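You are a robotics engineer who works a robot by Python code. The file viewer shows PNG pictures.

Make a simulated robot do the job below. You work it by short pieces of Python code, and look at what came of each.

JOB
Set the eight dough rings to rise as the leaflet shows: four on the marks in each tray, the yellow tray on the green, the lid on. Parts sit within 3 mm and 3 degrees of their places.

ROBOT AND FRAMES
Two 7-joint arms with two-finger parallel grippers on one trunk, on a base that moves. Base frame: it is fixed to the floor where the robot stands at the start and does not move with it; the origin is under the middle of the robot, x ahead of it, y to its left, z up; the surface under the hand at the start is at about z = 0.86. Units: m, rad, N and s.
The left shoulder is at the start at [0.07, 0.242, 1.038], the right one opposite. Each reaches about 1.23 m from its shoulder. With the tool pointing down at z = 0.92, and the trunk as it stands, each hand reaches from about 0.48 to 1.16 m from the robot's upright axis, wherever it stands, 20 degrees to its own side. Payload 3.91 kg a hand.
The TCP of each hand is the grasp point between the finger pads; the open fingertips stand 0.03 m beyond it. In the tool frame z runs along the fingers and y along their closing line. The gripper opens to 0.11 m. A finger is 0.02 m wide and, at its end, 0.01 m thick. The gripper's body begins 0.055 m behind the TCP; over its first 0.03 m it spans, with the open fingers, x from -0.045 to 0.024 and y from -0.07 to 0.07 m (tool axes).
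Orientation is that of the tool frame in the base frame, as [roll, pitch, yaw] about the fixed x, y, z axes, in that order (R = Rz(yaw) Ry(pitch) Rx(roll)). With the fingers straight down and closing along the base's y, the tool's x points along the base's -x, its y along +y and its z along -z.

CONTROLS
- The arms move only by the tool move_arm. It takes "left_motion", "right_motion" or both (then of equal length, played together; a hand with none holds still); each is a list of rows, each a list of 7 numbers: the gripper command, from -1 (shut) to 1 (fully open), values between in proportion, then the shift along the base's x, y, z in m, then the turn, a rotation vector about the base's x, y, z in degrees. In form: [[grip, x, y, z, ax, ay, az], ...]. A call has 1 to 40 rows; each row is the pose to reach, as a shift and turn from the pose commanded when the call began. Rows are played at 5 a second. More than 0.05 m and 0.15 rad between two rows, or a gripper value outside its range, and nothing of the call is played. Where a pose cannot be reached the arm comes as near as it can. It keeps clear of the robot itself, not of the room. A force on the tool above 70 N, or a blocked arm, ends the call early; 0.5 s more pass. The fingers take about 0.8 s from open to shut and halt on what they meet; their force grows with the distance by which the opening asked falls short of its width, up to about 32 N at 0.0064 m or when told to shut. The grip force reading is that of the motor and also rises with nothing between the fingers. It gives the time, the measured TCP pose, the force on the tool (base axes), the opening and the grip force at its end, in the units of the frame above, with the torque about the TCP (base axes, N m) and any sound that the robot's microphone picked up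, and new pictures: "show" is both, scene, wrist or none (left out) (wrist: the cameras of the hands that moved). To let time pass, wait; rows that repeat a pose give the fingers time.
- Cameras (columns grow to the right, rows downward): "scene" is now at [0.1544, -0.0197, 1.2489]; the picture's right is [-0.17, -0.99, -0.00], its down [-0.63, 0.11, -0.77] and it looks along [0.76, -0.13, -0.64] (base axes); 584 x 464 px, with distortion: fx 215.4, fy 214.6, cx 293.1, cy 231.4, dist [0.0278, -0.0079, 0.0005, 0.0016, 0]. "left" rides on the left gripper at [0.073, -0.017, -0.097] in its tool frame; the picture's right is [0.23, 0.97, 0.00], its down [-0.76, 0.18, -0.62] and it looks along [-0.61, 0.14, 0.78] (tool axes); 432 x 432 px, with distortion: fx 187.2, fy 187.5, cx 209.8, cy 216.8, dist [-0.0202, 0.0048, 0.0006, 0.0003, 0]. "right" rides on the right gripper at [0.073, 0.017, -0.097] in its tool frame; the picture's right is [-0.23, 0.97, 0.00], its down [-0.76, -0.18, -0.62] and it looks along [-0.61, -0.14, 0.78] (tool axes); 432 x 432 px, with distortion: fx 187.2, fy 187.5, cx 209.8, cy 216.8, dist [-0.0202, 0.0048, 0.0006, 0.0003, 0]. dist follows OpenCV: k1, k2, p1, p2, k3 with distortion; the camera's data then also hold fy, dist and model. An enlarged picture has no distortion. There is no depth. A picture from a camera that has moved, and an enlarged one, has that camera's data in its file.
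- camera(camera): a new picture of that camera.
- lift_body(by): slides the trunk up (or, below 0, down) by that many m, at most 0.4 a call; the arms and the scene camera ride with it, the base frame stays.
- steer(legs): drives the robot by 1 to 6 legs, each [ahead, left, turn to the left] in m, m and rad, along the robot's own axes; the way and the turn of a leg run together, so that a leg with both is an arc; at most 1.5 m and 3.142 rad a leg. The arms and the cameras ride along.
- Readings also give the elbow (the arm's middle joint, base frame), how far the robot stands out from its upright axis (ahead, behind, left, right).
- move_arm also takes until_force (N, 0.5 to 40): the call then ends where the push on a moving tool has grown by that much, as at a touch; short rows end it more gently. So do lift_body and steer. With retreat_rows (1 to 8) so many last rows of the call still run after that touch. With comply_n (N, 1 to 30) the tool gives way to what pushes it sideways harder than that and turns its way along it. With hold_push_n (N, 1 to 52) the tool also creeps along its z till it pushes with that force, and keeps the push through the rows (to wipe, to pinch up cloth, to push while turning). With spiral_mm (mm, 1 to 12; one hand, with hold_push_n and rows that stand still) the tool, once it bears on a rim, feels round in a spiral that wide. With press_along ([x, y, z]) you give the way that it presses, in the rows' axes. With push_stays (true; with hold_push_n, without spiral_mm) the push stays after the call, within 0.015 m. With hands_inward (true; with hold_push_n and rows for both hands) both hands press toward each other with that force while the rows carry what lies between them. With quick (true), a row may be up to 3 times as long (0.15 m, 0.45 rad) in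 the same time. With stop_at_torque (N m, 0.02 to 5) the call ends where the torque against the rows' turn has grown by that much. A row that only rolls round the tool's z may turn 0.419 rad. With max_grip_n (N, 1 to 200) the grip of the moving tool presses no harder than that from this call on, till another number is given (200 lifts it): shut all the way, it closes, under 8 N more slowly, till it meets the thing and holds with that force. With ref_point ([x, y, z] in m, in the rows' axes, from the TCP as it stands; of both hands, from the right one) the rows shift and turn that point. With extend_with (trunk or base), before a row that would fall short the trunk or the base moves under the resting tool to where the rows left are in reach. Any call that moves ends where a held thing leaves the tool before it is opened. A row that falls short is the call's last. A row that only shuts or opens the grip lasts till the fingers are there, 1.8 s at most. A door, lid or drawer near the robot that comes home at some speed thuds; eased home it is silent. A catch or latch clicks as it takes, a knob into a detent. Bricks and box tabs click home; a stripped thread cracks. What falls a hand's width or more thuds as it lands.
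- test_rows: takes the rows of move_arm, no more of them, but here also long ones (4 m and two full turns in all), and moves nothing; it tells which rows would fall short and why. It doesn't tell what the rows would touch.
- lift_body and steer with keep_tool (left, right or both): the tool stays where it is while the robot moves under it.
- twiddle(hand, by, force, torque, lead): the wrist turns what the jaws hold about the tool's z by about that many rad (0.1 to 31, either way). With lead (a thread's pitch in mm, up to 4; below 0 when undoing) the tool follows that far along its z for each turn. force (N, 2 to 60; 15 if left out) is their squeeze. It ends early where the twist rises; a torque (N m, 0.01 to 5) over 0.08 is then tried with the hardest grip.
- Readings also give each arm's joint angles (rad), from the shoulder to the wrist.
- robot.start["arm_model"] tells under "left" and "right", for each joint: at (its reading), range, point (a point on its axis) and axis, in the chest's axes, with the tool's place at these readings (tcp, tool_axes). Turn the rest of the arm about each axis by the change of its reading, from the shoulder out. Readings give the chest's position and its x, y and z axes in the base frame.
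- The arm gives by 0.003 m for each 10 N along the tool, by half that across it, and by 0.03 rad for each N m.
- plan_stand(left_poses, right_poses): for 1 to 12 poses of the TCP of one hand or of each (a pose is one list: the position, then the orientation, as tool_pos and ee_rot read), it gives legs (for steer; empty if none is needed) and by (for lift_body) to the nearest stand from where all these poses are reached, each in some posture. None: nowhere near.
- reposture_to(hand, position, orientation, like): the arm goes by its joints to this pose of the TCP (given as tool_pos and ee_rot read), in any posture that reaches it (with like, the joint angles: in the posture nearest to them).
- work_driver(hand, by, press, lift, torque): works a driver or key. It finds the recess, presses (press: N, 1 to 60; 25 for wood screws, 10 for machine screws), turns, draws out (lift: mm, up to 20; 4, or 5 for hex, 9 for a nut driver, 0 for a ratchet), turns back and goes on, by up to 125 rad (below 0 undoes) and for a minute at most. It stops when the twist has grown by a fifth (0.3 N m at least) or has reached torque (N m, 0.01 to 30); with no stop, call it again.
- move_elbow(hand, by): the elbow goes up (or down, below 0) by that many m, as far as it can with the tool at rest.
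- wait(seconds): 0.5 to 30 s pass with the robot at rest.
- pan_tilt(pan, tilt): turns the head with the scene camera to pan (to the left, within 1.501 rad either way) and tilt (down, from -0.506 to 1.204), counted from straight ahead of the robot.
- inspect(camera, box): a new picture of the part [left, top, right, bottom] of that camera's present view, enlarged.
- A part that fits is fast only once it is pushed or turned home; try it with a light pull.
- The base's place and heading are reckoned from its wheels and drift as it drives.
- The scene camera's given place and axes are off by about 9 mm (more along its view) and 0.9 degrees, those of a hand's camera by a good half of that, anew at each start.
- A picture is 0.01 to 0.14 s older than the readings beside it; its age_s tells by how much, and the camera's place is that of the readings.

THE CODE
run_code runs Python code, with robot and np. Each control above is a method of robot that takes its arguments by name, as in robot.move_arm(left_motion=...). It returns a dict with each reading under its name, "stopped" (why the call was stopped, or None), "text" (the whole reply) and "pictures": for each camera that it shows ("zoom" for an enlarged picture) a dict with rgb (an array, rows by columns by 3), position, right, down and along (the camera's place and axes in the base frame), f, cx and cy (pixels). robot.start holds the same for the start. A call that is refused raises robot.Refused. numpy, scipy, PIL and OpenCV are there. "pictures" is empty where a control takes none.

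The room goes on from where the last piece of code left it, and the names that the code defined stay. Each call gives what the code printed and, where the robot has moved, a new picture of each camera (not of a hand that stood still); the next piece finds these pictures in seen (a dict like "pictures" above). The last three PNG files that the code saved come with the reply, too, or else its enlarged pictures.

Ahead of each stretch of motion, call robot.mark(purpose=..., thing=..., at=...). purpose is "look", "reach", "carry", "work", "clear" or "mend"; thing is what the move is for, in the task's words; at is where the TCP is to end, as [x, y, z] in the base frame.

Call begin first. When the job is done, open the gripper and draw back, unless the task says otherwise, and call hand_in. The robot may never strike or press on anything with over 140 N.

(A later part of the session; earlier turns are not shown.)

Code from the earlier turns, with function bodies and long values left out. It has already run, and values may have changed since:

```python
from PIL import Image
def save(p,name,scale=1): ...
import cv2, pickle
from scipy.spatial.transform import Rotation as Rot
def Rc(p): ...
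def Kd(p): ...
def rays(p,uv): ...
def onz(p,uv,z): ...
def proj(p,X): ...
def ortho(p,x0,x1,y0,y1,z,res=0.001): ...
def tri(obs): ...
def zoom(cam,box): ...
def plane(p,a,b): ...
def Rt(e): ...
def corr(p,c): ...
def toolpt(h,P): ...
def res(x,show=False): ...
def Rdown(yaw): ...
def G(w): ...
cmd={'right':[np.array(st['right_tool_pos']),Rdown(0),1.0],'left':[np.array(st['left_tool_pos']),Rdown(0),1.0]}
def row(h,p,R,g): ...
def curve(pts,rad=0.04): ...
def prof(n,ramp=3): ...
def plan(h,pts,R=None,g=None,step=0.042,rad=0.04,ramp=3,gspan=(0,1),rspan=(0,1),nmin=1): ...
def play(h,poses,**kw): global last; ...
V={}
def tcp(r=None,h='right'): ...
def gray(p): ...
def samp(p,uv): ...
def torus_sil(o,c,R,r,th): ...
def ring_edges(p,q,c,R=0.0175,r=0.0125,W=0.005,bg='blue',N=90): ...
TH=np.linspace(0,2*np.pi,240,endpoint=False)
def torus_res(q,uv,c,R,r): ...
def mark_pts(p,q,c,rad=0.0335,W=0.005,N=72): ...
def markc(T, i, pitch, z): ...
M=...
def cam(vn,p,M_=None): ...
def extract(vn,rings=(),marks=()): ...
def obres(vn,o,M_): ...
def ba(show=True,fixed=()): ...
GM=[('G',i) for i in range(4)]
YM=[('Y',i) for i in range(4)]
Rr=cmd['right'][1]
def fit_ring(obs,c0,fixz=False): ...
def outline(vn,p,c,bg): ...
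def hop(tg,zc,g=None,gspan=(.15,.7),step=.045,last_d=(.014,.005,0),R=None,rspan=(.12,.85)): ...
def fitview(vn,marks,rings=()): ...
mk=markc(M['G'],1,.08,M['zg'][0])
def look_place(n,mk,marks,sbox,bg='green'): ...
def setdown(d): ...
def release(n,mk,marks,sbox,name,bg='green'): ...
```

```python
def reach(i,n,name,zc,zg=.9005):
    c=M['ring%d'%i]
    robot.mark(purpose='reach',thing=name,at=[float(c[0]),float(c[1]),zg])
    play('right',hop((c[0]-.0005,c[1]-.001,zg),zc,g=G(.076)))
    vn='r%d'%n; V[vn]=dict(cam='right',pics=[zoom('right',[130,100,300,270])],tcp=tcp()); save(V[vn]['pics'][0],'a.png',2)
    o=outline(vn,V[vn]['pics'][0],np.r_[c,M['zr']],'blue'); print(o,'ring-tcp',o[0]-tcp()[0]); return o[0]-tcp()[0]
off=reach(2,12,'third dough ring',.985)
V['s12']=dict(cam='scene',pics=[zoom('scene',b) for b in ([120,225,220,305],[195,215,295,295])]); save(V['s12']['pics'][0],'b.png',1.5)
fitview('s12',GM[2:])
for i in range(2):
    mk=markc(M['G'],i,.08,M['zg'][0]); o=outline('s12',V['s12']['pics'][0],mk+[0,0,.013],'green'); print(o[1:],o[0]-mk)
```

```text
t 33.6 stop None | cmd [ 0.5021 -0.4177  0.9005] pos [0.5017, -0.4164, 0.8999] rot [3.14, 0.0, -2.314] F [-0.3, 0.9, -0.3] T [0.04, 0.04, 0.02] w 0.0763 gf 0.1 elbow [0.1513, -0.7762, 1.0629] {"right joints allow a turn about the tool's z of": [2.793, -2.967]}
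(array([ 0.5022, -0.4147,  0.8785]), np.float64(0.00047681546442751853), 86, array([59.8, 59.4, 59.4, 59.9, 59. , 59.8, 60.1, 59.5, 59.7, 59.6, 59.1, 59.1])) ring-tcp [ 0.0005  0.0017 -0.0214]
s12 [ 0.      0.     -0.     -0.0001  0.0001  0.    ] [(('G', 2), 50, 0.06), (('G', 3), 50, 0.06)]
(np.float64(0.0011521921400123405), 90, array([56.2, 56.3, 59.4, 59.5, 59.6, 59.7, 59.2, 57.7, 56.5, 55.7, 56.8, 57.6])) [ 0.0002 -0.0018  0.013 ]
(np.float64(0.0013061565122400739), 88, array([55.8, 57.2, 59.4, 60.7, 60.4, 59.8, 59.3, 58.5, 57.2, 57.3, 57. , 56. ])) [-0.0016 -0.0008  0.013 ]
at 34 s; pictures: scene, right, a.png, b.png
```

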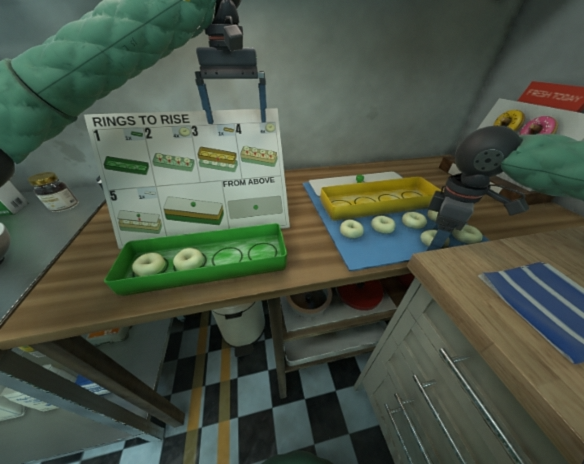

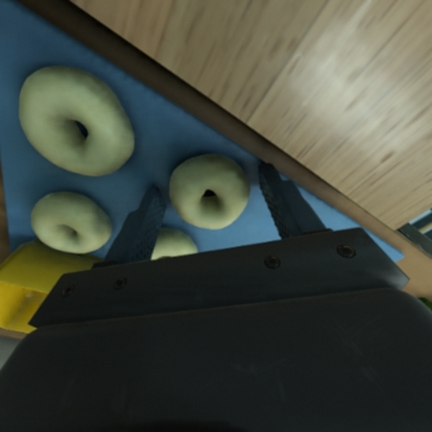

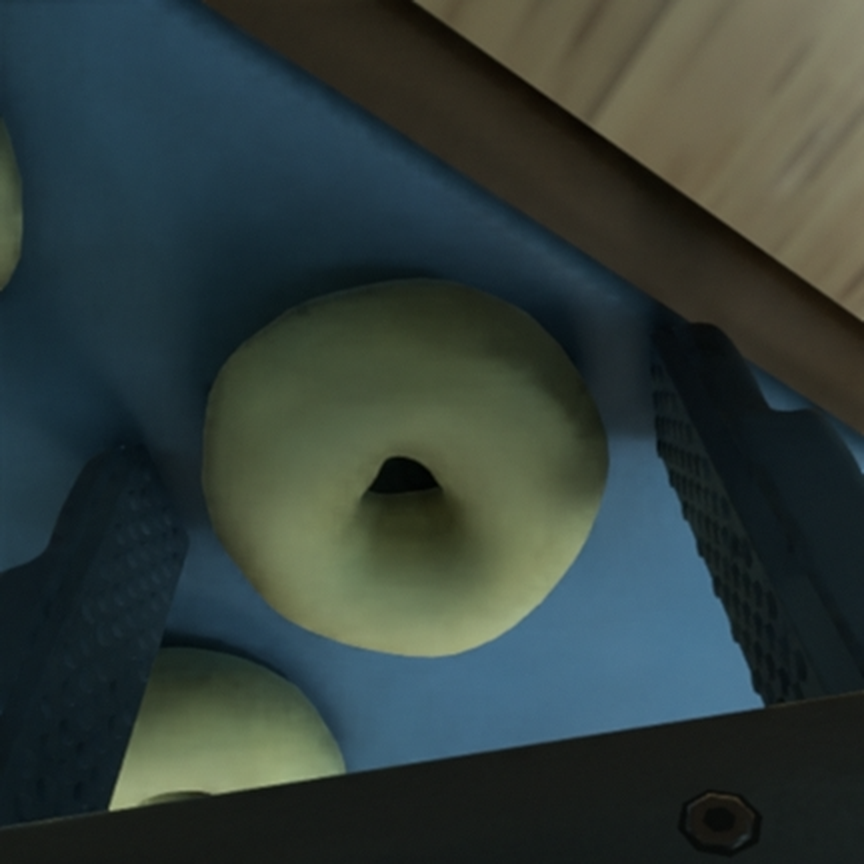

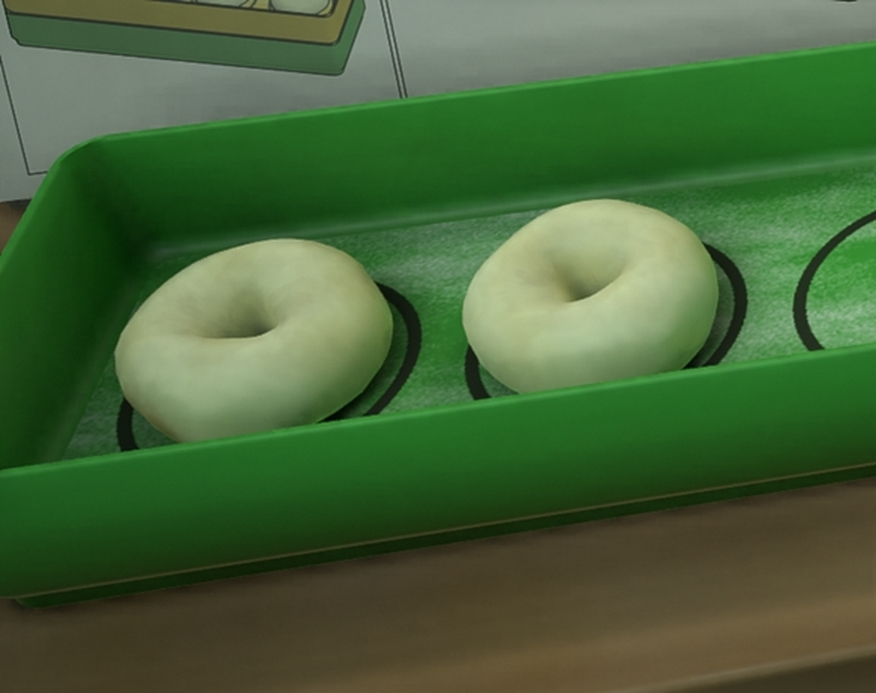

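```python
robot.mark(purpose='look',thing='side counter under the right elbow',at=[float(v) for v in cmd['right'][0]])
r=robot.pan_tilt(pan=-1.15,tilt=0.6); SC=r['pictures']['scene']; save(SC,'a.png',1.6)
print(proj(corr(SC,M['cal_scene']),[[.09,-.78,.908],[.09,-.78,1.03],[.151,-.776,1.063]])*1.6)
```

```text
[[619.668  335.8586]
 [637.7453 275.935 ]
 [605.9871 253.503 ]]
at 35 s; pictures: scene, a.png
```

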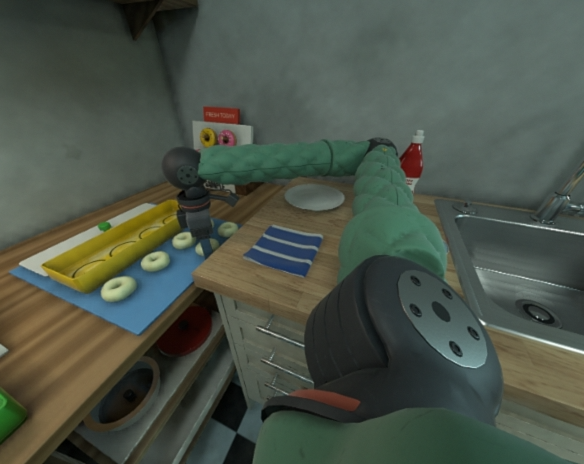

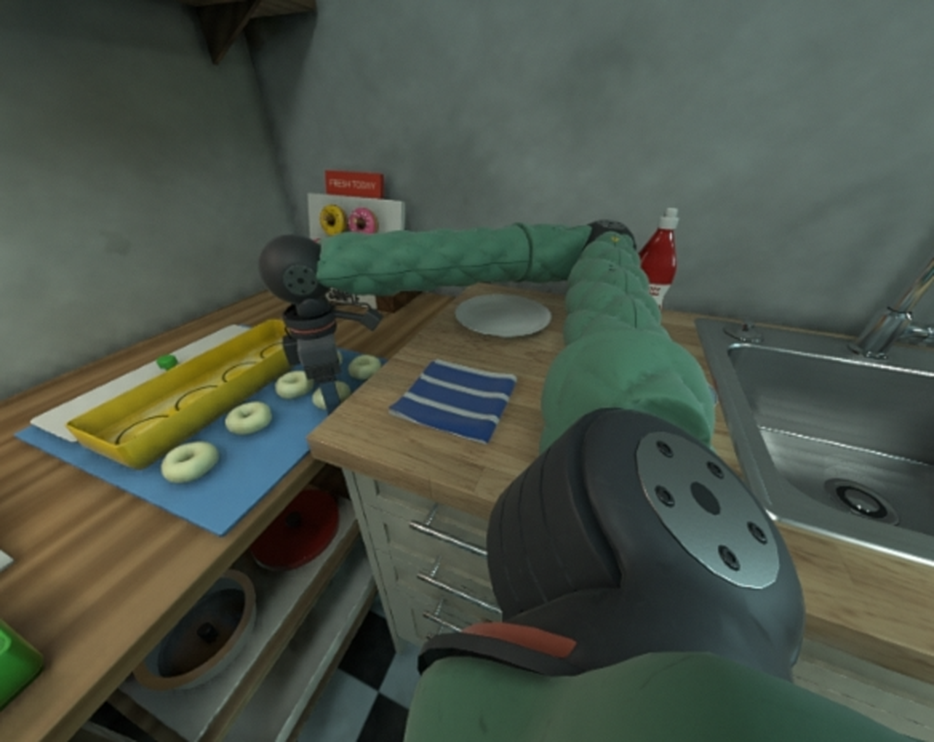

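```python
zb=zoom('scene',[350,115,470,230]); save(zb,'a.png',1.6)
q=corr(SC,M['cal_scene'])
print('wall',onz(q,np.array([(680,312),(540,292),(800,328)])/1.6,.908))
print('plate',onz(q,np.array([(503,315)])/1.6,.915))
v=rays(q,np.array([(671,209),(660,300)])/1.6)
for y in (-.7,-.75,-.8,-.85,-.9): print(y,[q['position']+a*(y-q['position'][1])/a[1] for a in v])
print(r['text'])
```

```text
wall [[-0.0216 -0.9551  0.908 ]
 [ 0.2932 -0.9363  0.908 ]
 [-0.2395 -0.9731  0.908 ]]
plate [[ 0.3274 -0.756   0.915 ]]
-0.7 [array([ 0.077 , -0.7   ,  1.1525]), array([ 0.0514, -0.7   ,  1.0222])]
-0.75 [array([ 0.0739, -0.75  ,  1.1451]), array([ 0.0462, -0.75  ,  1.0038])]
-0.8 [array([ 0.0709, -0.8   ,  1.1376]), array([ 0.041 , -0.8   ,  0.9854])]
-0.85 [array([ 0.0678, -0.85  ,  1.1301]), array([ 0.0358, -0.85  ,  0.967 ])]
-0.9 [array([ 0.0648, -0.9   ,  1.1226]), array([ 0.0306, -0.9   ,  0.9486])]
t: 35.3
left_tool_pos: [0.74, 0.0279, 1.1335]
left_ee_rot: [3.141, -0.002, -3.141]
left_ft_force: [0.1, 0.0, -0.3]
left_ft_torque: [0.05, 0.0, 0.0]
left_gripper_width: 0.1098
left_finger_force: 0.1
left_joint angles: [1.686, 0.454, -1.161, 1.676, -1.41, 2.012, -1.864]
left_elbow: [0.5687, 0.4471, 1.109]
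right_tool_pos: [0.5017, -0.4163, 0.8999]
right_ee_rot: [3.14, -0.001, -2.314]
right_ft_force: [0.1, -0.1, -0.2]
right_ft_torque: [0.01, -0.01, 0.0]
right_gripper_width: 0.0763
right_finger_force: 0.0
right_joint angles: [1.995, 1.48, -1.871, 2.374, 1.679, -1.625, 0.065]
right_elbow: [0.1513, -0.7762, 1.0629]
trunk travel left (down, up): [-0.483, 0.457]
robot x, y, heading: [-0.0011, -0.0027, 0.001]
stands out: [0.797, 0.27, 0.538, 0.866]
chest position: [0.0088, -0.0025, 1.0368]
chest axes: [[1.0, 0.0, -0.0081], [0.0, 1.0, 0.003], [0.0081, -0.003, 1.0]]
head pan, tilt: [-1.148, 0.602]
at 35 s; pictures: a.png
```

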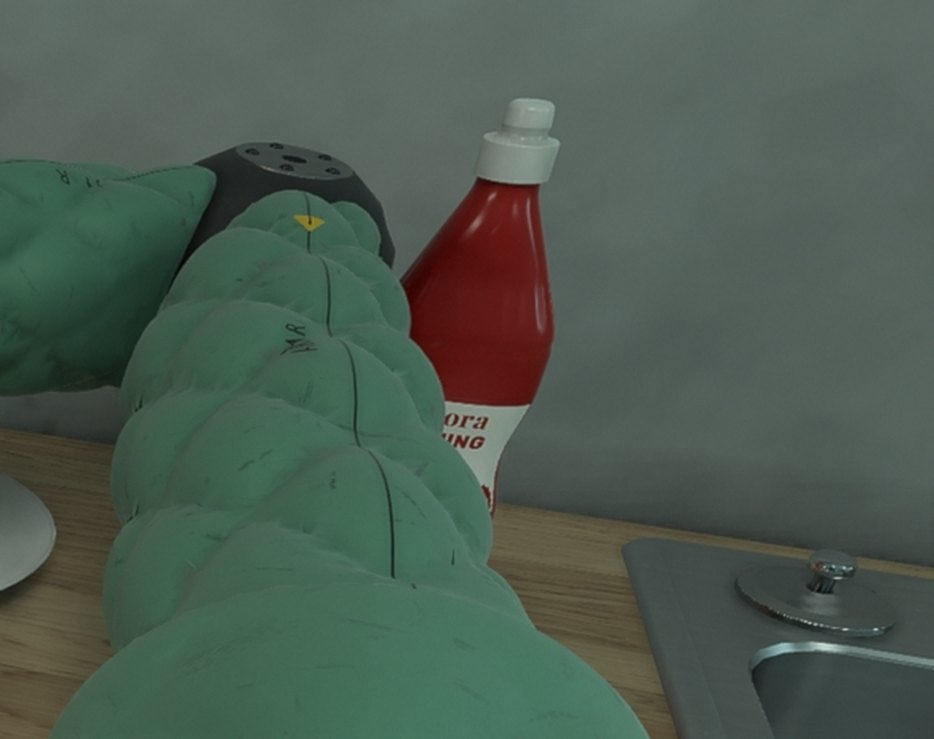

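```python
robot.mark(purpose='reach',thing='third dough ring (elbow clear of the bottle)',at=[float(v) for v in cmd['right'][0]])
r=robot.move_elbow(hand='right',by=0.22); last=r; print(r['text'])
zb2=zoom('scene',[350,115,470,230]); save(zb2,'a.png',1.6); SC2=robot.camera(camera='scene')['pictures']['scene']; save(SC2,'b.png',1.6)
robot.mark(purpose='look',thing='trays and dough rings',at=[float(v) for v in cmd['right'][0]])
r=robot.pan_tilt(pan=-0.168,tilt=0.688); last=r
V['r13']=dict(cam='right',pics=[zoom('right',[130,100,300,270])],tcp=tcp())
o=outline('r13',V['r13']['pics'][0],np.r_[M['ring2'],M['zr']],'blue'); off=o[0]-tcp()[0]; print(o,off)
```

```text
t: 37.4
left_tool_pos: [0.7398, 0.0282, 1.1335]
left_ee_rot: [3.141, -0.002, -3.141]
left_ft_force: [0.0, -0.3, -0.7]
left_ft_torque: [-0.04, 0.0, -0.04]
left_gripper_width: 0.1098
left_finger_force: 0.1
left_joint angles: [1.686, 0.454, -1.161, 1.677, -1.412, 2.012, -1.864]
left_elbow: [0.5687, 0.4471, 1.109]
right_tool_pos: [0.5017, -0.416, 0.9]
right_ee_rot: [3.139, 0.0, -2.313]
right_ft_force: [0.7, 0.1, 0.2]
right_ft_torque: [0.0, -0.02, 0.02]
right_gripper_width: 0.0763
right_finger_force: 0.0
right_joint angles: [2.613, 1.424, -2.531, 2.374, 1.707, -1.529, 0.052]
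right_elbow: [0.1471, -0.7721, 1.1111]
right hand out of reach, approached as far as the arm can: row 1
trunk travel left (down, up): [-0.483, 0.457]
robot x, y, heading: [-0.0011, -0.0027, 0.001]
stands out: [0.797, 0.27, 0.538, 0.867]
chest position: [0.0081, -0.0028, 1.0381]
chest axes: [[1.0, 0.0, -0.008], [0.0, 1.0, 0.0027], [0.008, -0.0027, 1.0]]
head pan, tilt: [-1.148, 0.602]
(array([ 0.5018, -0.4159,  0.8785]), np.float64(0.0004438347201487775), 85, array([59.7, 59.2, 59.5, 59.8, 60.1, 59.7, 59.9, 59.4, 59.5, 59.8, 59.4, 59. ])) [-0.      0.0003 -0.0214]
at 39 s; pictures: scene, a.png, b.png
```

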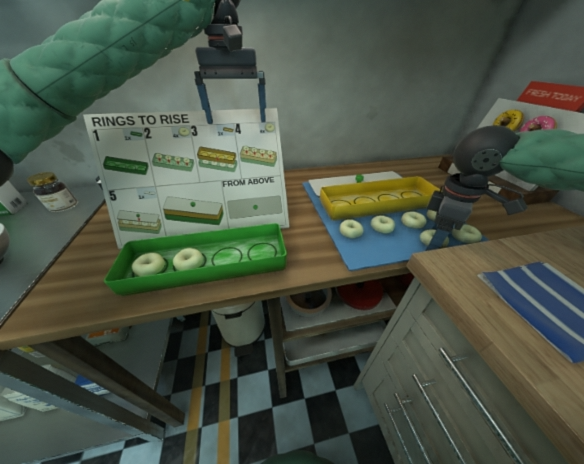

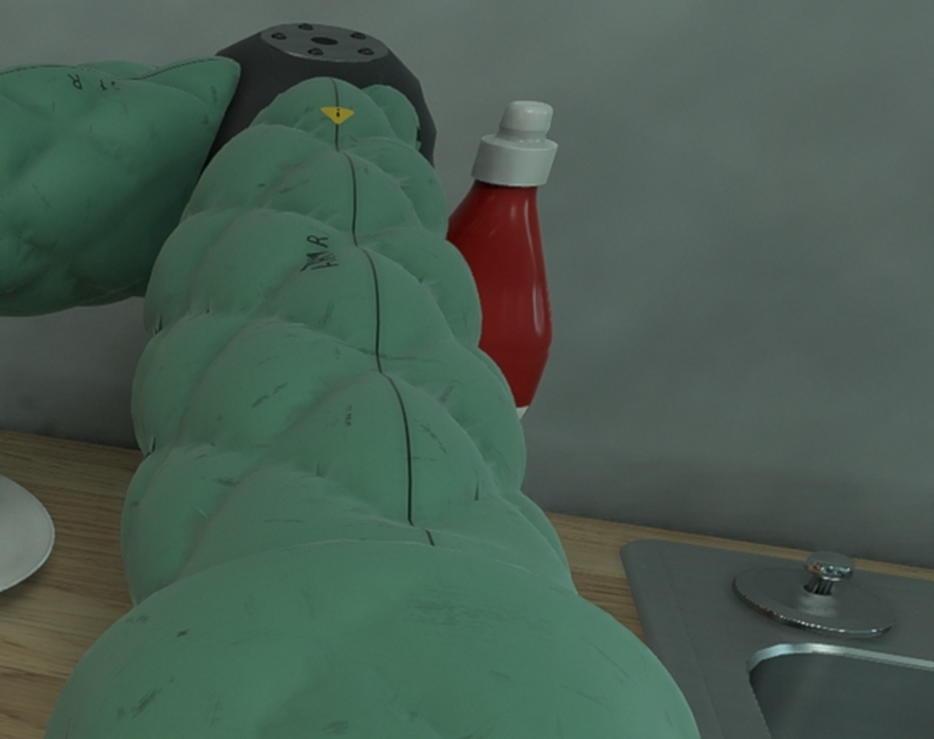

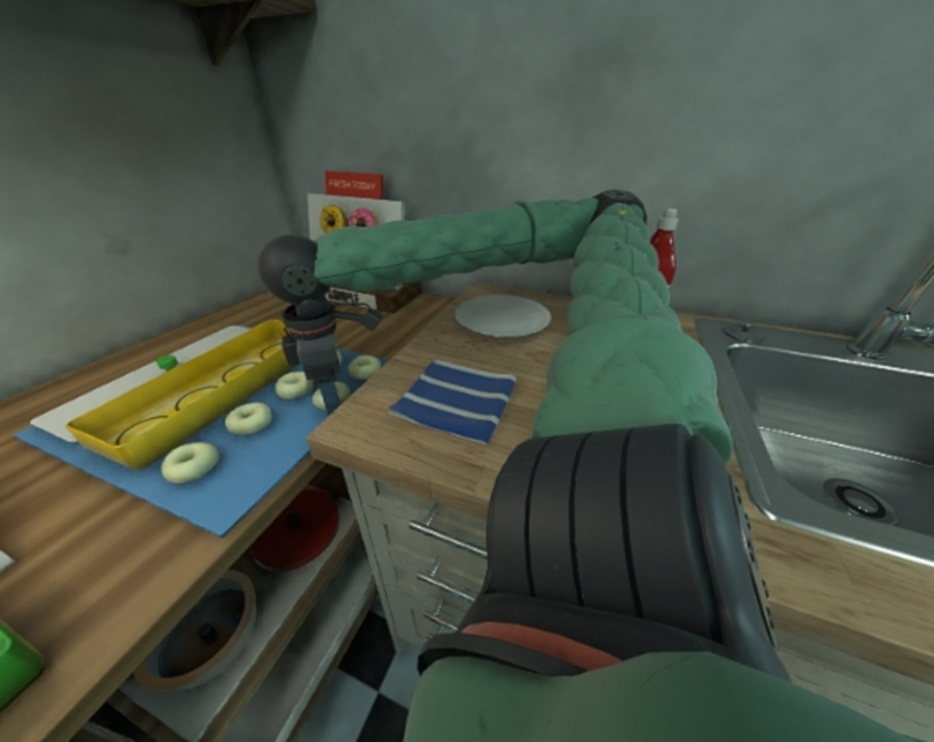

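```python
def grip_carry(mk,off,name,zc,dz=.048):
    p0=cmd['right'][0].copy()
    play('right',[(p0,Rr,G(w)) for w in (.064,.057,.052)])
    robot.mark(purpose='carry',thing=name,at=[float(mk[0]),float(mk[1]),float(mk[2]+.04)])
    u=Rr[:,0]; o=u*(u@off)
    p0=cmd['right'][0]; tg=np.array([mk[0]-o[0],mk[1]-o[1]-.0003,mk[2]+dz])
    P=plan('right',[(p0[0],p0[1],zc),(tg[0],tg[1],zc),tg],step=.048,rad=0.035,ramp=4)
    return play('right',P)
mk=markc(M['G'],2,.08,M['zg'][0])
tr=robot.test_rows(right_motion=[row('right',*q) for q in hop(mk+[0,0,.048],.985)]); print(tr['text'])
if 'every row' in tr['text']:
    r=grip_carry(mk,off,'third dough ring',.985); print(r['right_joint angles'])
    c,obs=look_place(14,mk,GM[2:],[175,212,295,302])
```

```text
every row is in reach
t 41.6 stop None | cmd [ 0.5021 -0.4177  0.9005] pos [0.5016, -0.4157, 0.9003] rot [3.141, -0.001, -2.313] F [-0.4, -0.9, 0.6] T [0.01, 0.0, -0.01] w 0.0506 gf 0.7 elbow [0.1509, -0.7753, 1.1128] {'left_mean force': [-0.2, -0.1, -0.07], 'right_mean force': [0.04, 0.08, 0.17], "right joints allow a turn about the tool's z of": [2.967, -2.967]}
t 46.1 stop None | cmd [0.5277 0.0798 0.9178] pos [0.5257, 0.0804, 0.9169] rot [-3.141, -0.003, -2.313] F [-0.4, -0.8, -1.4] T [0.0, 0.0, 0.0] w 0.0504 gf 0.3 elbow [0.5097, -0.3725, 1.3283] {"right joints allow a turn about the tool's z of": [2.967, -3.84]}
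[2.18, 0.307, -1.993, 2.166, 1.967, -1.103, 0.81]
r14 [-0.0001  0.0001 -0.001   0.0003 -0.0001 -0.0014] [(('G', 2), 35, 0.28), (('G', 3), 72, 0.05)]
s14 [ 0.      0.0001 -0.     -0.0001 -0.0001 -0.0006] [(('G', 2), 14, 0.14), (('G', 3), 50, 0.05)]
ring-mark [-0.0012 -0.0017  0.0174] ring-tcp [ 0.0009 -0.0018 -0.0297] 0.001499862462195365 [86, 72]
at 46 s; pictures: scene, right, a.png, b.png
```

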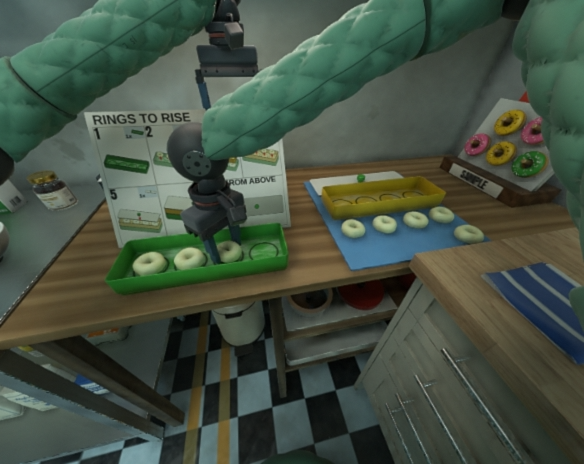

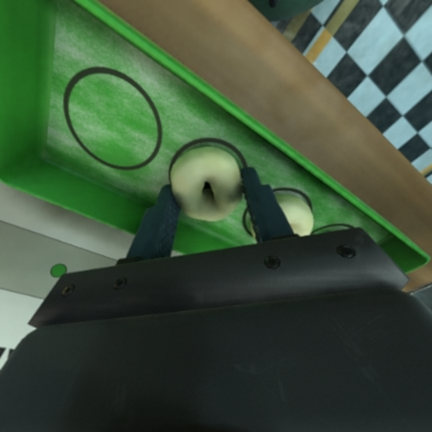

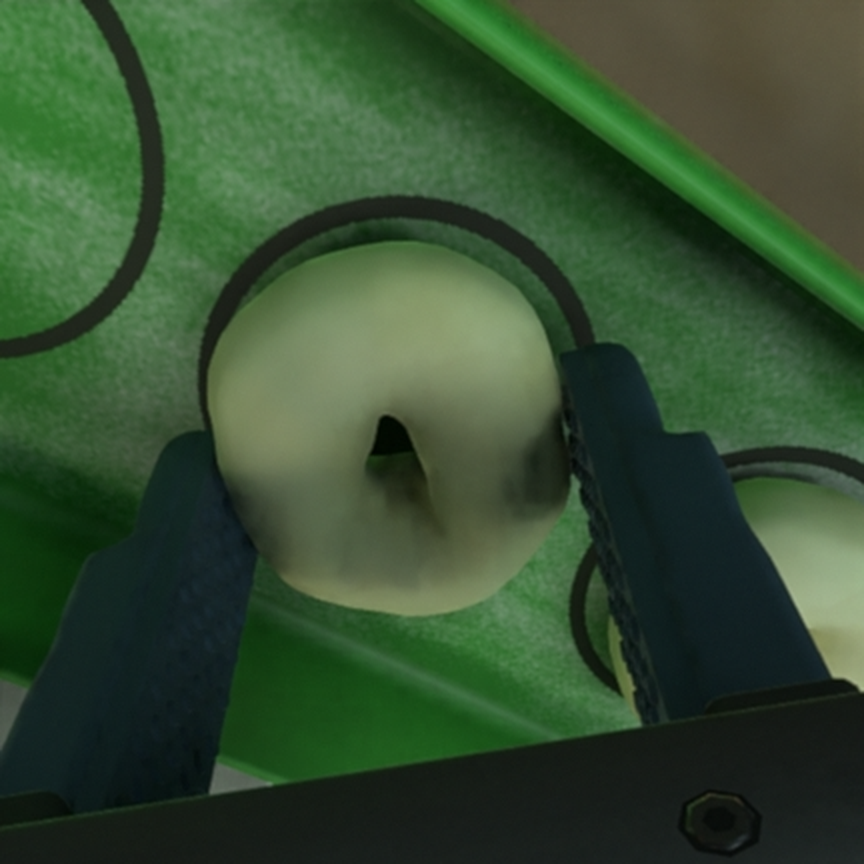

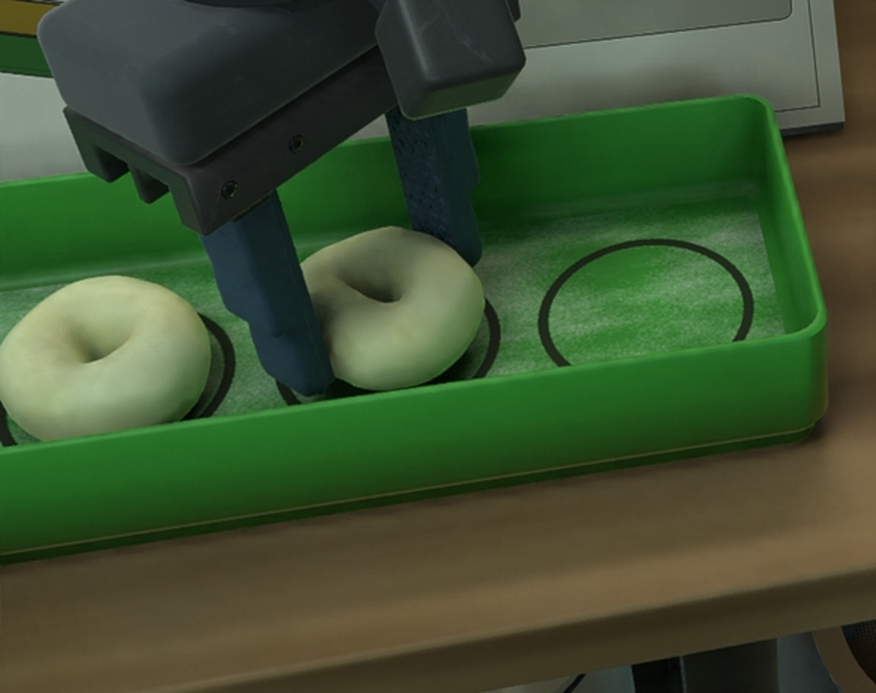

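```python
r=setdown([.0024,.0022,-.0065])
c,obs=look_place(15,mk,GM[2:],[175,212,295,302])
for o in obs: print(fit_ring([o],mk+[0,0,.013],True)[0]-mk)
```

```text
t 46.9 stop None | cmd [0.5301 0.082  0.9113] pos [0.5298, 0.0822, 0.9099] rot [-3.141, -0.003, -2.313] F [0.2, -1.1, 0.2] T [-0.02, 0.02, 0.02] w 0.0504 gf 0.3 elbow [0.5125, -0.3722, 1.3214] {"right joints allow a turn about the tool's z of": [2.967, -3.84]}
r15 [-0.0001 -0.0006  0.0001  0.0006  0.0004 -0.0005] [(('G', 2), 34, 0.14), (('G', 3), 72, 0.04)]
s15 [-0.      0.     -0.     -0.0001 -0.0002 -0.0005] [(('G', 2), 14, 0.12), (('G', 3), 50, 0.05)]
ring-mark [0.0027 0.0003 0.0114] ring-tcp [ 0.0007 -0.0016 -0.0288] 0.001617588081392904 [88, 70]
[ 0.002  -0.0001  0.013 ]
[ 0.0009 -0.      0.013 ]
at 47 s; pictures: scene, right, a.png, b.png
```

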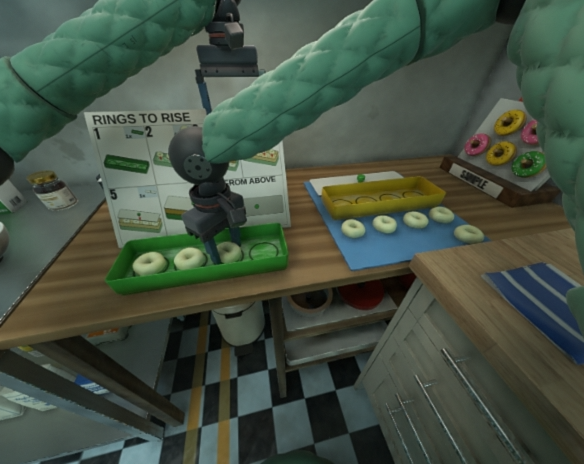

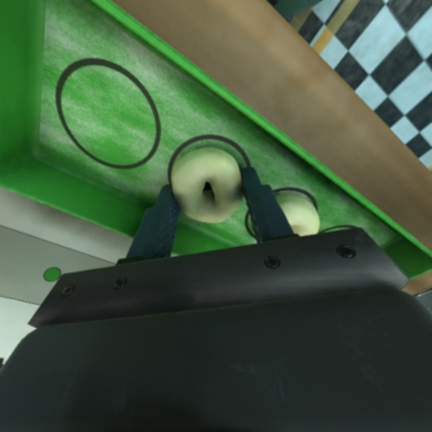

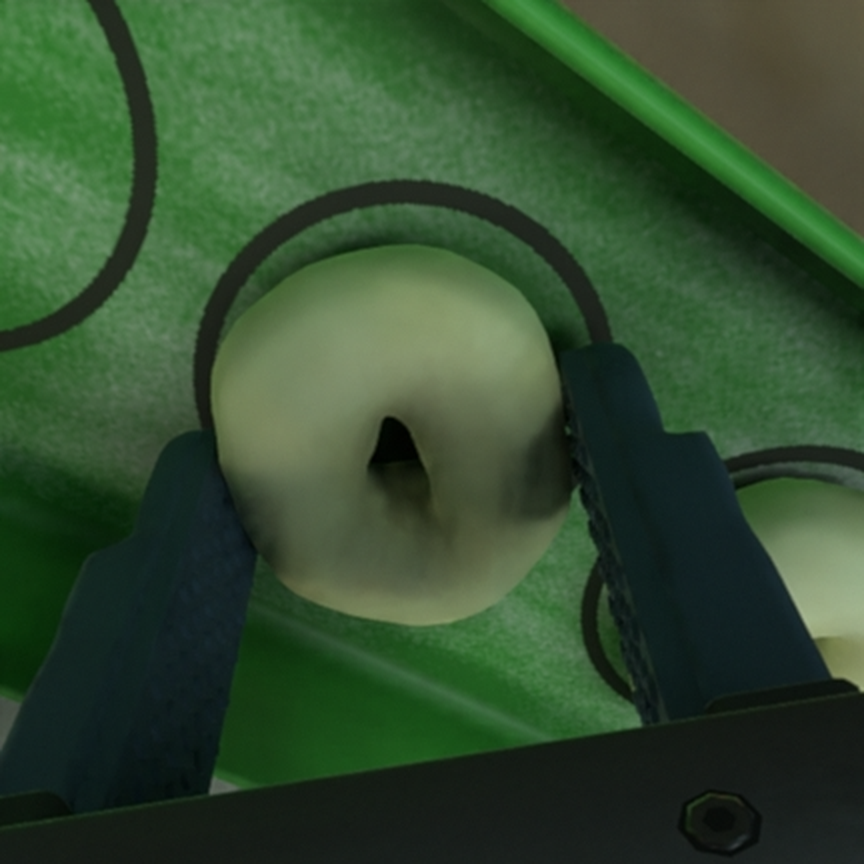

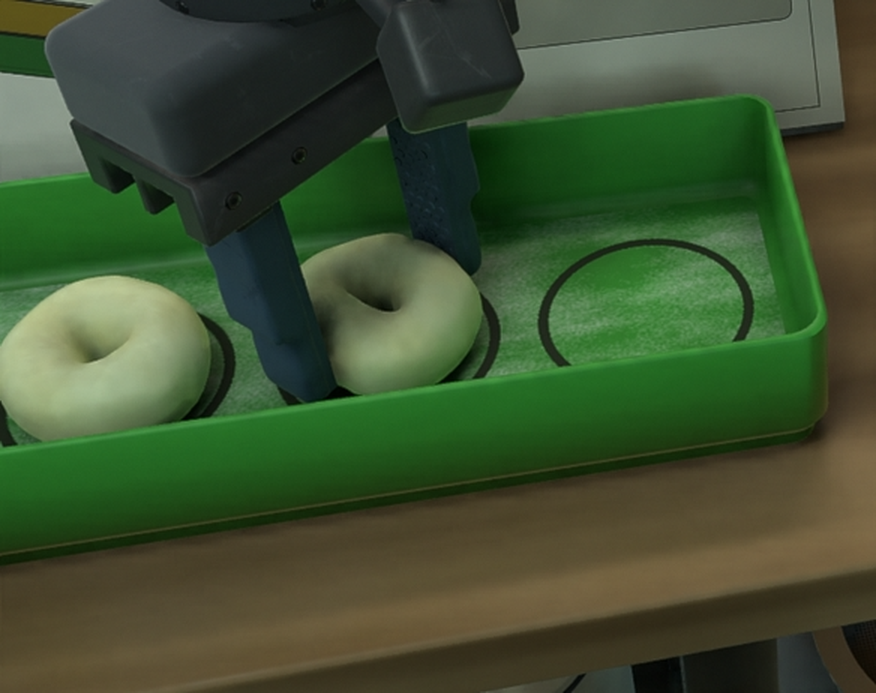

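```python
p0=cmd['right'][0].copy()
r=play('right',[(p0+[-.0016,0,0],Rr,cmd['right'][2])])
release(16,mk,GM[2:],[175,212,295,302],'third dough ring')
```

```text
t 47.6 stop None | cmd [0.5285 0.082  0.9113] pos [0.5299, 0.0819, 0.9105] rot [-3.14, -0.003, -2.313] F [0.0, 0.0, -0.6] T [0.01, 0.0, 0.02] w 0.0504 gf 0.5 elbow [0.5158, -0.372, 1.3198] {"right joints allow a turn about the tool's z of": [2.967, -3.84]}
t 48.3 stop None | cmd [0.5285 0.082  0.9113] pos [0.5292, 0.0823, 0.9117] rot [-3.141, -0.005, -2.313] F [0.0, 0.1, 0.4] T [-0.01, 0.04, 0.01] w 0.0702 gf 0.1 elbow [0.5133, -0.3701, 1.3212] {'left_mean force': [-0.29, -0.29, 0.21], 'right_mean force': [-0.07, -0.07, -0.14], "right joints allow a turn about the tool's z of": [2.967, -3.84]}
r16 [-0.0015  0.0003  0.0003 -0.0007 -0.0004 -0.0014] [(('G', 2), 42, 0.08), (('G', 3), 72, 0.06)]
(np.float64(0.0011045800584824576), 86, array([59.1, 59.1, 59.5, 60. , 60.2, 60.5, 59.3, 58.6, 56.3, 55.4, 60.7, 59.5])) off [ 0.0011 -0.0002  0.013 ]
s16 [ 0.      0.     -0.      0.     -0.     -0.0007] [(('G', 2), 14, 0.15), (('G', 3), 50, 0.05)]
(np.float64(0.001062470667316765), 88, array([57.9, 58.1, 61.4, 60.9, 60. , 64.2, 59.2, 57.2, 56.9, 57.6, 56.6, 58.2])) off [ 0.     -0.0001  0.013 ]
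at 48 s; pictures: scene, right, a.png, b.png
```

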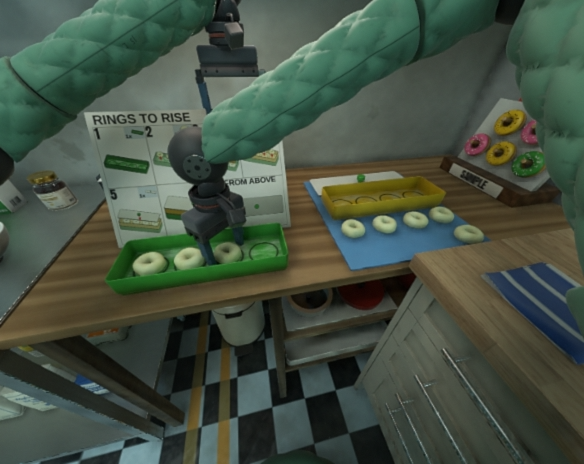

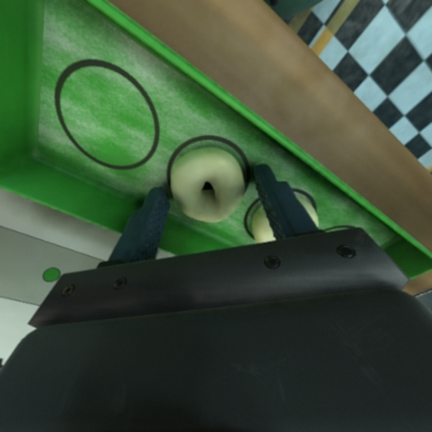

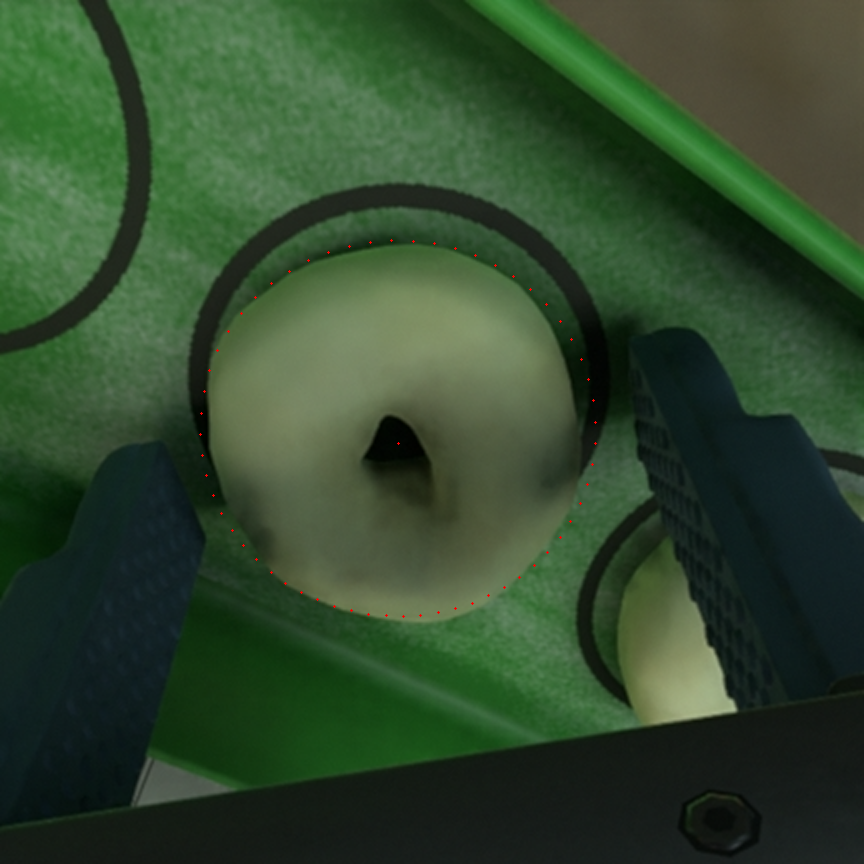

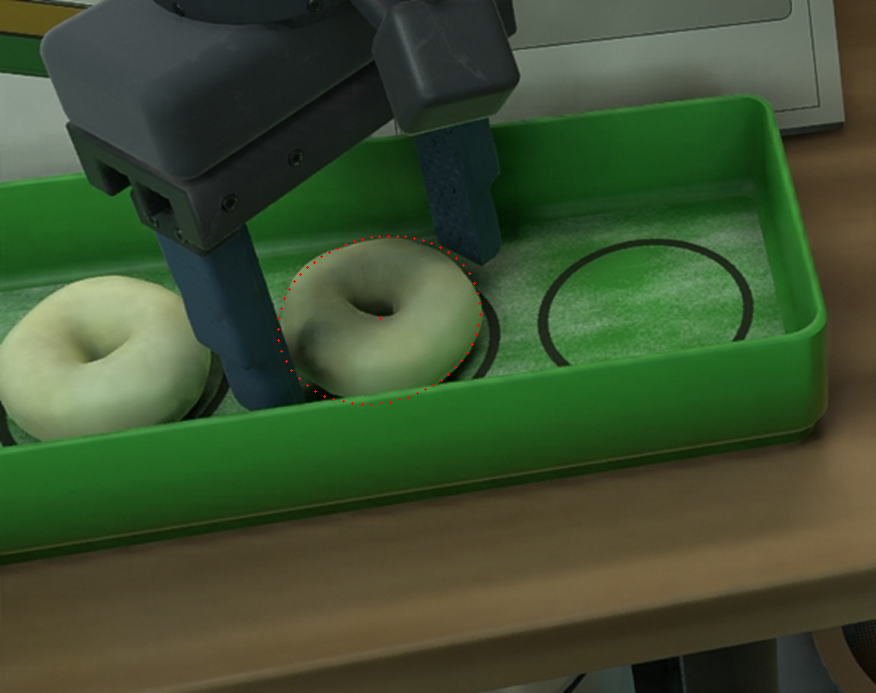

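```python
AM=robot.start['arm_model']
def fk(h,q,chest):
    m=AM[h]; R=np.eye(3); t=np.zeros(3); pts=[]; ax=[]
    for i in range(7):
        a=np.array(m['axis'][i]); a=a/np.linalg.norm(a); p=np.array(m['point'][i]); pts.append(R@p+t); ax.append(R@a)
        Ri=Rot.from_rotvec(a*(q[i]-m['at'][i])).as_matrix(); t=R@(p-Ri@p)+t; R=R@Ri
    Cp,CR=chest
    return CR@(R@np.array(m['tcp'])+t)+Cp,CR@R@np.array(m['tool_axes']).T,np.array(pts)@CR.T+Cp,np.array(ax)@CR.T
def simulate(h,q,chest,poses,every=1):
    q=np.array(q,float); lim=np.array(AM[h]['range'])
    for k,(p,R,g) in enumerate(poses):
        for it in range(60):
            t,Rr_,pts,ax=fk(h,q,chest); e=np.r_[p-t,Rot.from_matrix(R@Rr_.T).as_rotvec()]
            if np.linalg.norm(e)<1e-4: break
            J=np.r_[np.cross(ax,t-pts).T,ax.T]; dq=J.T@np.linalg.solve(J@J.T+1e-5*np.eye(6),e); dq*=min(1,.03/np.abs(dq).max())
            q=np.clip(q+dq,lim[:,0]+.03,lim[:,1]-.03)
        if k%every==0 or k==len(poses)-1: print(p,'elbow',pts[3],q.round(2),round(np.linalg.norm(e),4))
    return q
ch=(np.array(last['chest position']),np.array(last['chest axes']).T)
print(fk('right',last['right_joint angles'],ch)[0],fk('right',last['right_joint angles'],ch)[2][3],last['right_tool_pos'],last['right_elbow'])
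keep=cmd['right'][0].copy()
for up in (.2,.3):
    cmd['right'][0]=keep+[0,0,up]; c=M['ring3']
    P=plan('right',[(c[0],c[1]+.03,1.01),(c[0],c[1],.97),(c[0],c[1],.9)],step=.045); print(up)
    simulate('right',last['right_joint angles'],(ch[0]+[0,0,up],ch[1]),P,3)
cmd['right'][0]=keep
```

```text
[0.5219 0.086  0.9159] [ 0.5165 -0.3636  1.3227] [0.5292, 0.0823, 0.9117] [0.5133, -0.3701, 1.3212]
0.2
[0.5281 0.0718 1.1094] elbow [ 0.5158 -0.379   1.5166] [ 2.16  0.33 -2.01  2.16  1.95 -1.09  0.79] 0.0
[ 0.524  -0.0364  1.0898] elbow [ 0.4786 -0.4833  1.5006] [ 2.18  0.53 -2.11  2.29  1.86 -1.09  0.72] 0.0
[ 0.519  -0.1681  1.0659] elbow [ 0.3996 -0.609   1.4604] [ 2.22  0.81 -2.26  2.39  1.75 -1.14  0.56] 0.0
[ 0.5141 -0.2997  1.0421] elbow [ 0.2826 -0.7142  1.3906] [ 2.3   1.12 -2.41  2.4   1.65 -1.24  0.31] 0.0
[ 0.5091 -0.4314  1.0182] elbow [ 0.1508 -0.7728  1.2824] [ 2.39  1.46 -2.51  2.33  1.55 -1.42  0.01] 0.0
[ 0.5074 -0.5062  0.9327] elbow [ 0.1011 -0.7794  1.2265] [ 2.28  1.59 -2.54  2.23  1.41 -1.37 -0.16] 0.0001
[ 0.5074 -0.5064  0.9   ] elbow [ 0.1128 -0.7788  1.2335] [ 2.2   1.56 -2.54  2.21  1.37 -1.29 -0.15] 0.0001
0.3
[0.5281 0.0725 1.2079] elbow [ 0.5165 -0.3778  1.6159] [ 2.16  0.32 -2.01  2.16  1.94 -1.09  0.79] 0.0
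[ 0.5243 -0.0285  1.1714] elbow [ 0.49   -0.47    1.5947] [ 2.16  0.5  -2.13  2.29  1.83 -1.07  0.75] 0.0
[ 0.5197 -0.1514  1.1272] elbow [ 0.4306 -0.583   1.5543] [ 2.17  0.74 -2.29  2.38  1.68 -1.07  0.62] 0.0
[ 0.515  -0.2742  1.0829] elbow [ 0.3364 -0.6839  1.498 ] [ 2.2   1.01 -2.47  2.4   1.55 -1.1   0.42] 0.0
[ 0.5104 -0.3971  1.0386] elbow [ 0.212  -0.7576  1.4061] [ 2.2   1.33 -2.54  2.33  1.43 -1.22  0.13] 0.0001
[ 0.5074 -0.5011  0.9692] elbow [ 0.1321 -0.777   1.3424] [ 2.12  1.51 -2.54  2.2   1.34 -1.21 -0.12] 0.0001
[ 0.5074 -0.5064  0.9   ] elbow [ 0.17   -0.7713  1.3478] [ 1.95  1.44 -2.54  2.13  1.28 -1.05 -0.08] 0.0001
at 48 s; pictures: none, as the robot has not moved
```

```python
q=corr(SC2,M['cal_scene']); o=q['position']
for name,uv in (('bracket tip',(216,63)),('shelf near end at wall',(315,12)),('shelf/bracket',(243,18)),('top mid',(470,0)),('top',(620,0))):
    v=rays(q,np.array(uv)/1.6)[0]; print(name,o+v*(-.92-o[1])/v[1])
Image.fromarray(SC2['rgb'][:80,60:260]).resize((1000,400),Image.LANCZOS).point(lambda v:min(255,v*3)).save('a.png')
```

```text
bracket tip [ 1.2081 -0.92    1.3733]
shelf near end at wall [ 0.8508 -0.92    1.4417]
shelf/bracket [ 1.069  -0.92    1.4469]
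top mid [ 0.4883 -0.92    1.4312]
top [ 0.2282 -0.92    1.4098]
at 48 s; pictures: a.png
```

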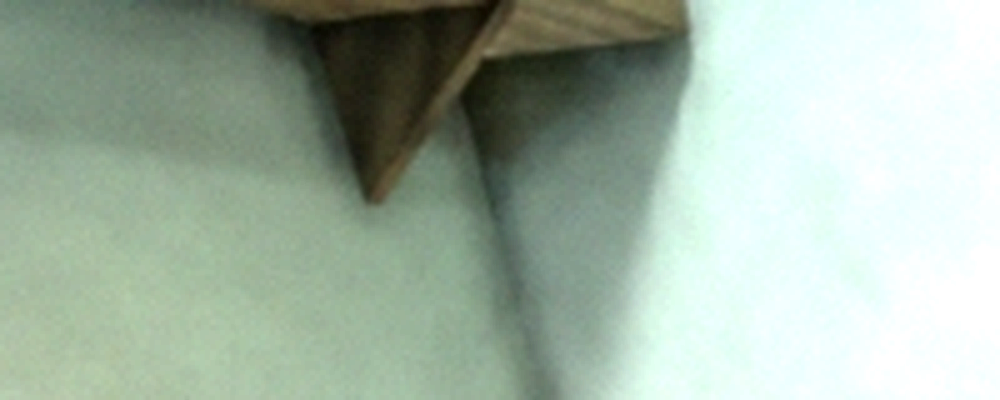

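```python
robot.mark(purpose='clear',thing='third dough ring',at=[.529,.082,1.15])
z0=last['right_tool_pos'][2]
r=robot.lift_body(by=0.24,keep_tool='left'); last=r; print(r['text'])
```

```text
t: 52.6
left_tool_pos: [0.7393, 0.0289, 1.1337]
left_ee_rot: [-3.14, -0.002, -3.141]
left_ft_force: [-0.2, 0.4, 0.0]
left_ft_torque: [-0.02, -0.01, -0.02]
left_gripper_width: 0.1098
left_finger_force: 0.0
left_joint angles: [1.435, 0.527, -1.297, 1.833, -1.642, 1.798, -1.862]
left_elbow: [0.5548, 0.4833, 1.2227]
right_tool_pos: [0.5304, 0.0837, 1.1504]
right_ee_rot: [-3.141, -0.005, -2.313]
right_ft_force: [0.4, -0.2, -0.7]
right_ft_torque: [0.02, 0.0, 0.0]
right_gripper_width: 0.0702
right_finger_force: 0.0
right_joint angles: [2.176, 0.295, -2.002, 2.159, 1.963, -1.094, 0.812]
right_elbow: [0.5116, -0.3661, 1.5663]
trunk travel left (down, up): [-0.723, 0.217]
robot x, y, heading: [-0.0011, -0.0027, 0.001]
stands out: [0.795, 0.27, 0.57, 0.455]
chest position: [0.0118, 0.0011, 1.2762]
chest axes: [[0.9999, 0.0, -0.0102], [0.0, 1.0, -0.001], [0.0102, 0.001, 0.9999]]
head pan, tilt: [-0.168, 0.688]
at 53 s; pictures: scene, right
```

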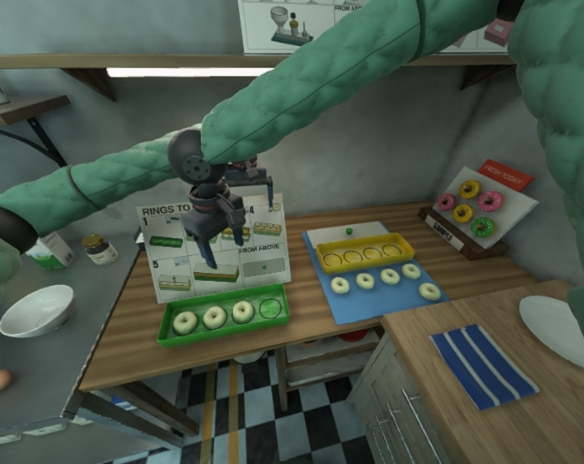

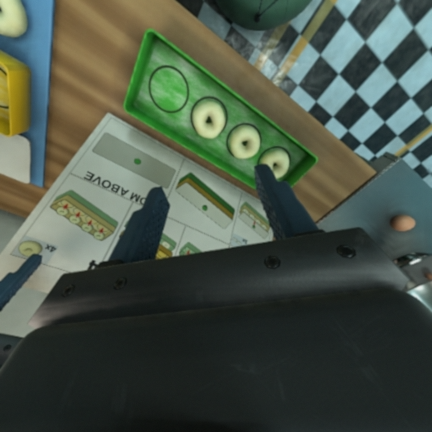

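```python
V['r17']=dict(cam='right',pics=[zoom('right',b) for b in ([175,85,265,175],[220,110,325,215],[115,20,235,140],[0,0,140,140])],tcp=tcp())
V['s17']=dict(cam='scene',pics=[zoom('scene',b) for b in ([150,285,240,355],[215,278,300,345],[308,215,380,280],[365,215,450,305],[320,255,400,320])])
fitview('r17',GM); fitview('s17',GM+YM,(3,4,5,6,7))
ba(False,fixed=('pitch',))
for k in ('G','Y','zg','zy','zr','cal_scene','cal_right','v_r17','v_s17'): print(k,M[k])
for i in range(3):
    mk=markc(M['G'],i,.08,M['zg'][0]); obs=[]
    for vn,j in (('r17',1 if i==0 else 0),('s17',0 if i<2 else 1)):
        p=V[vn]['pics'][j]; o=outline(vn,p,mk+[0,0,.013],'green'); print(i,vn,o[1:],o[0]-mk)
save(V['r17']['pics'][0],'a.png',2); save(V['s17']['pics'][0],'b.png',1.5); save(zoom('scene',[230,0,530,70]),'c.png',1.5)
```

```text
r17 [-0.0007 -0.0004  0.0002  0.0007 -0.0011 -0.0012] [(('G', 0), 38, 0.26), (('G', 1), 51, 0.14), (('G', 2), 56, 0.12), (('G', 3), 72, 0.09)]
s17 [-0.0006 -0.0001  0.0002 -0.0007  0.0008 -0.    ] [(3, 74, 0.19), (4, 65, 0.15), (5, 68, 0.2), (6, 70, 0.1), (7, 68, 0.15), (('G', 0), 48, 0.15), (('G', 1), 49, 0.14), (('G', 2), 49, 0.13), (('G', 3), 72, 0.23), (('Y', 0), 56, 0.15), (('Y', 1), 56, 0.06), (('Y', 2), 56, 0.09), (('Y', 3), 56, 0.09)]
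G [0.5259 0.1206 0.0414]
Y [ 0.6897 -0.3616  0.0548]
zg [0.87]
zy [0.8782]
zr [0.8783]
cal_scene [-0.0085  0.0054  0.0197  0.0012 -0.0033 -0.007 ]
cal_right [ 0.0013  0.001  -0.0015 -0.0027  0.0004  0.0008]
v_r17 [-0.0002 -0.0002  0.0001  0.0006 -0.0009 -0.0002]
v_s17 [-0.0002  0.     -0.     -0.0002  0.0002  0.0001]
0 r17 (np.float64(0.000985453822213063), 62, array([60.3, 60.5, 58.3, 57.3, 59.8, 59.7, 59.6, 58.7, 56.8, 57.1, 57.9, 59.3])) [ 0.0015 -0.0017  0.013 ]
0 s17 (np.float64(0.0008912739944678833), 90, array([59.6, 60. , 60.2, 60.1, 60.1, 60. , 59.8, 58.2, 56.7, 55.8, 56.7, 58. ])) [-0.0005 -0.0012  0.013 ]
1 r17 (np.float64(0.0011456217100076808), 87, array([59.5, 61.6, 61. , 61.5, 62. , 60. , 59.6, 58.5, 57.1, 56.3, 56.4, 57.9])) [-0.0016 -0.001   0.013 ]
1 s17 (np.float64(0.0008683998366003003), 81, array([59.6, 60.2, 60.5, 61. , 60.6, 60.2, 59.6, 59.4, 57.4, 56.9, 56.8, 58. ])) [-0.0021 -0.0008  0.013 ]
2 r17 (np.float64(0.0013120873039786747), 88, array([59.1, 59.4, 61.2, 64.1, 63.4, 59.3, 60. , 59.2, 57.9, 55.8, 56.3, 58. ])) [ 0.0011 -0.0004  0.013 ]
2 s17 (np.float64(0.0008898648533307659), 85, array([59.6, 59.6, 60.1, 60.6, 60.1, 61.1, 60. , 58.4, 57.4, 56.6, 57. , 57.9])) [0.0002 0.0001 0.013 ]
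at 53 s; pictures: a.png, b.png, c.png
```

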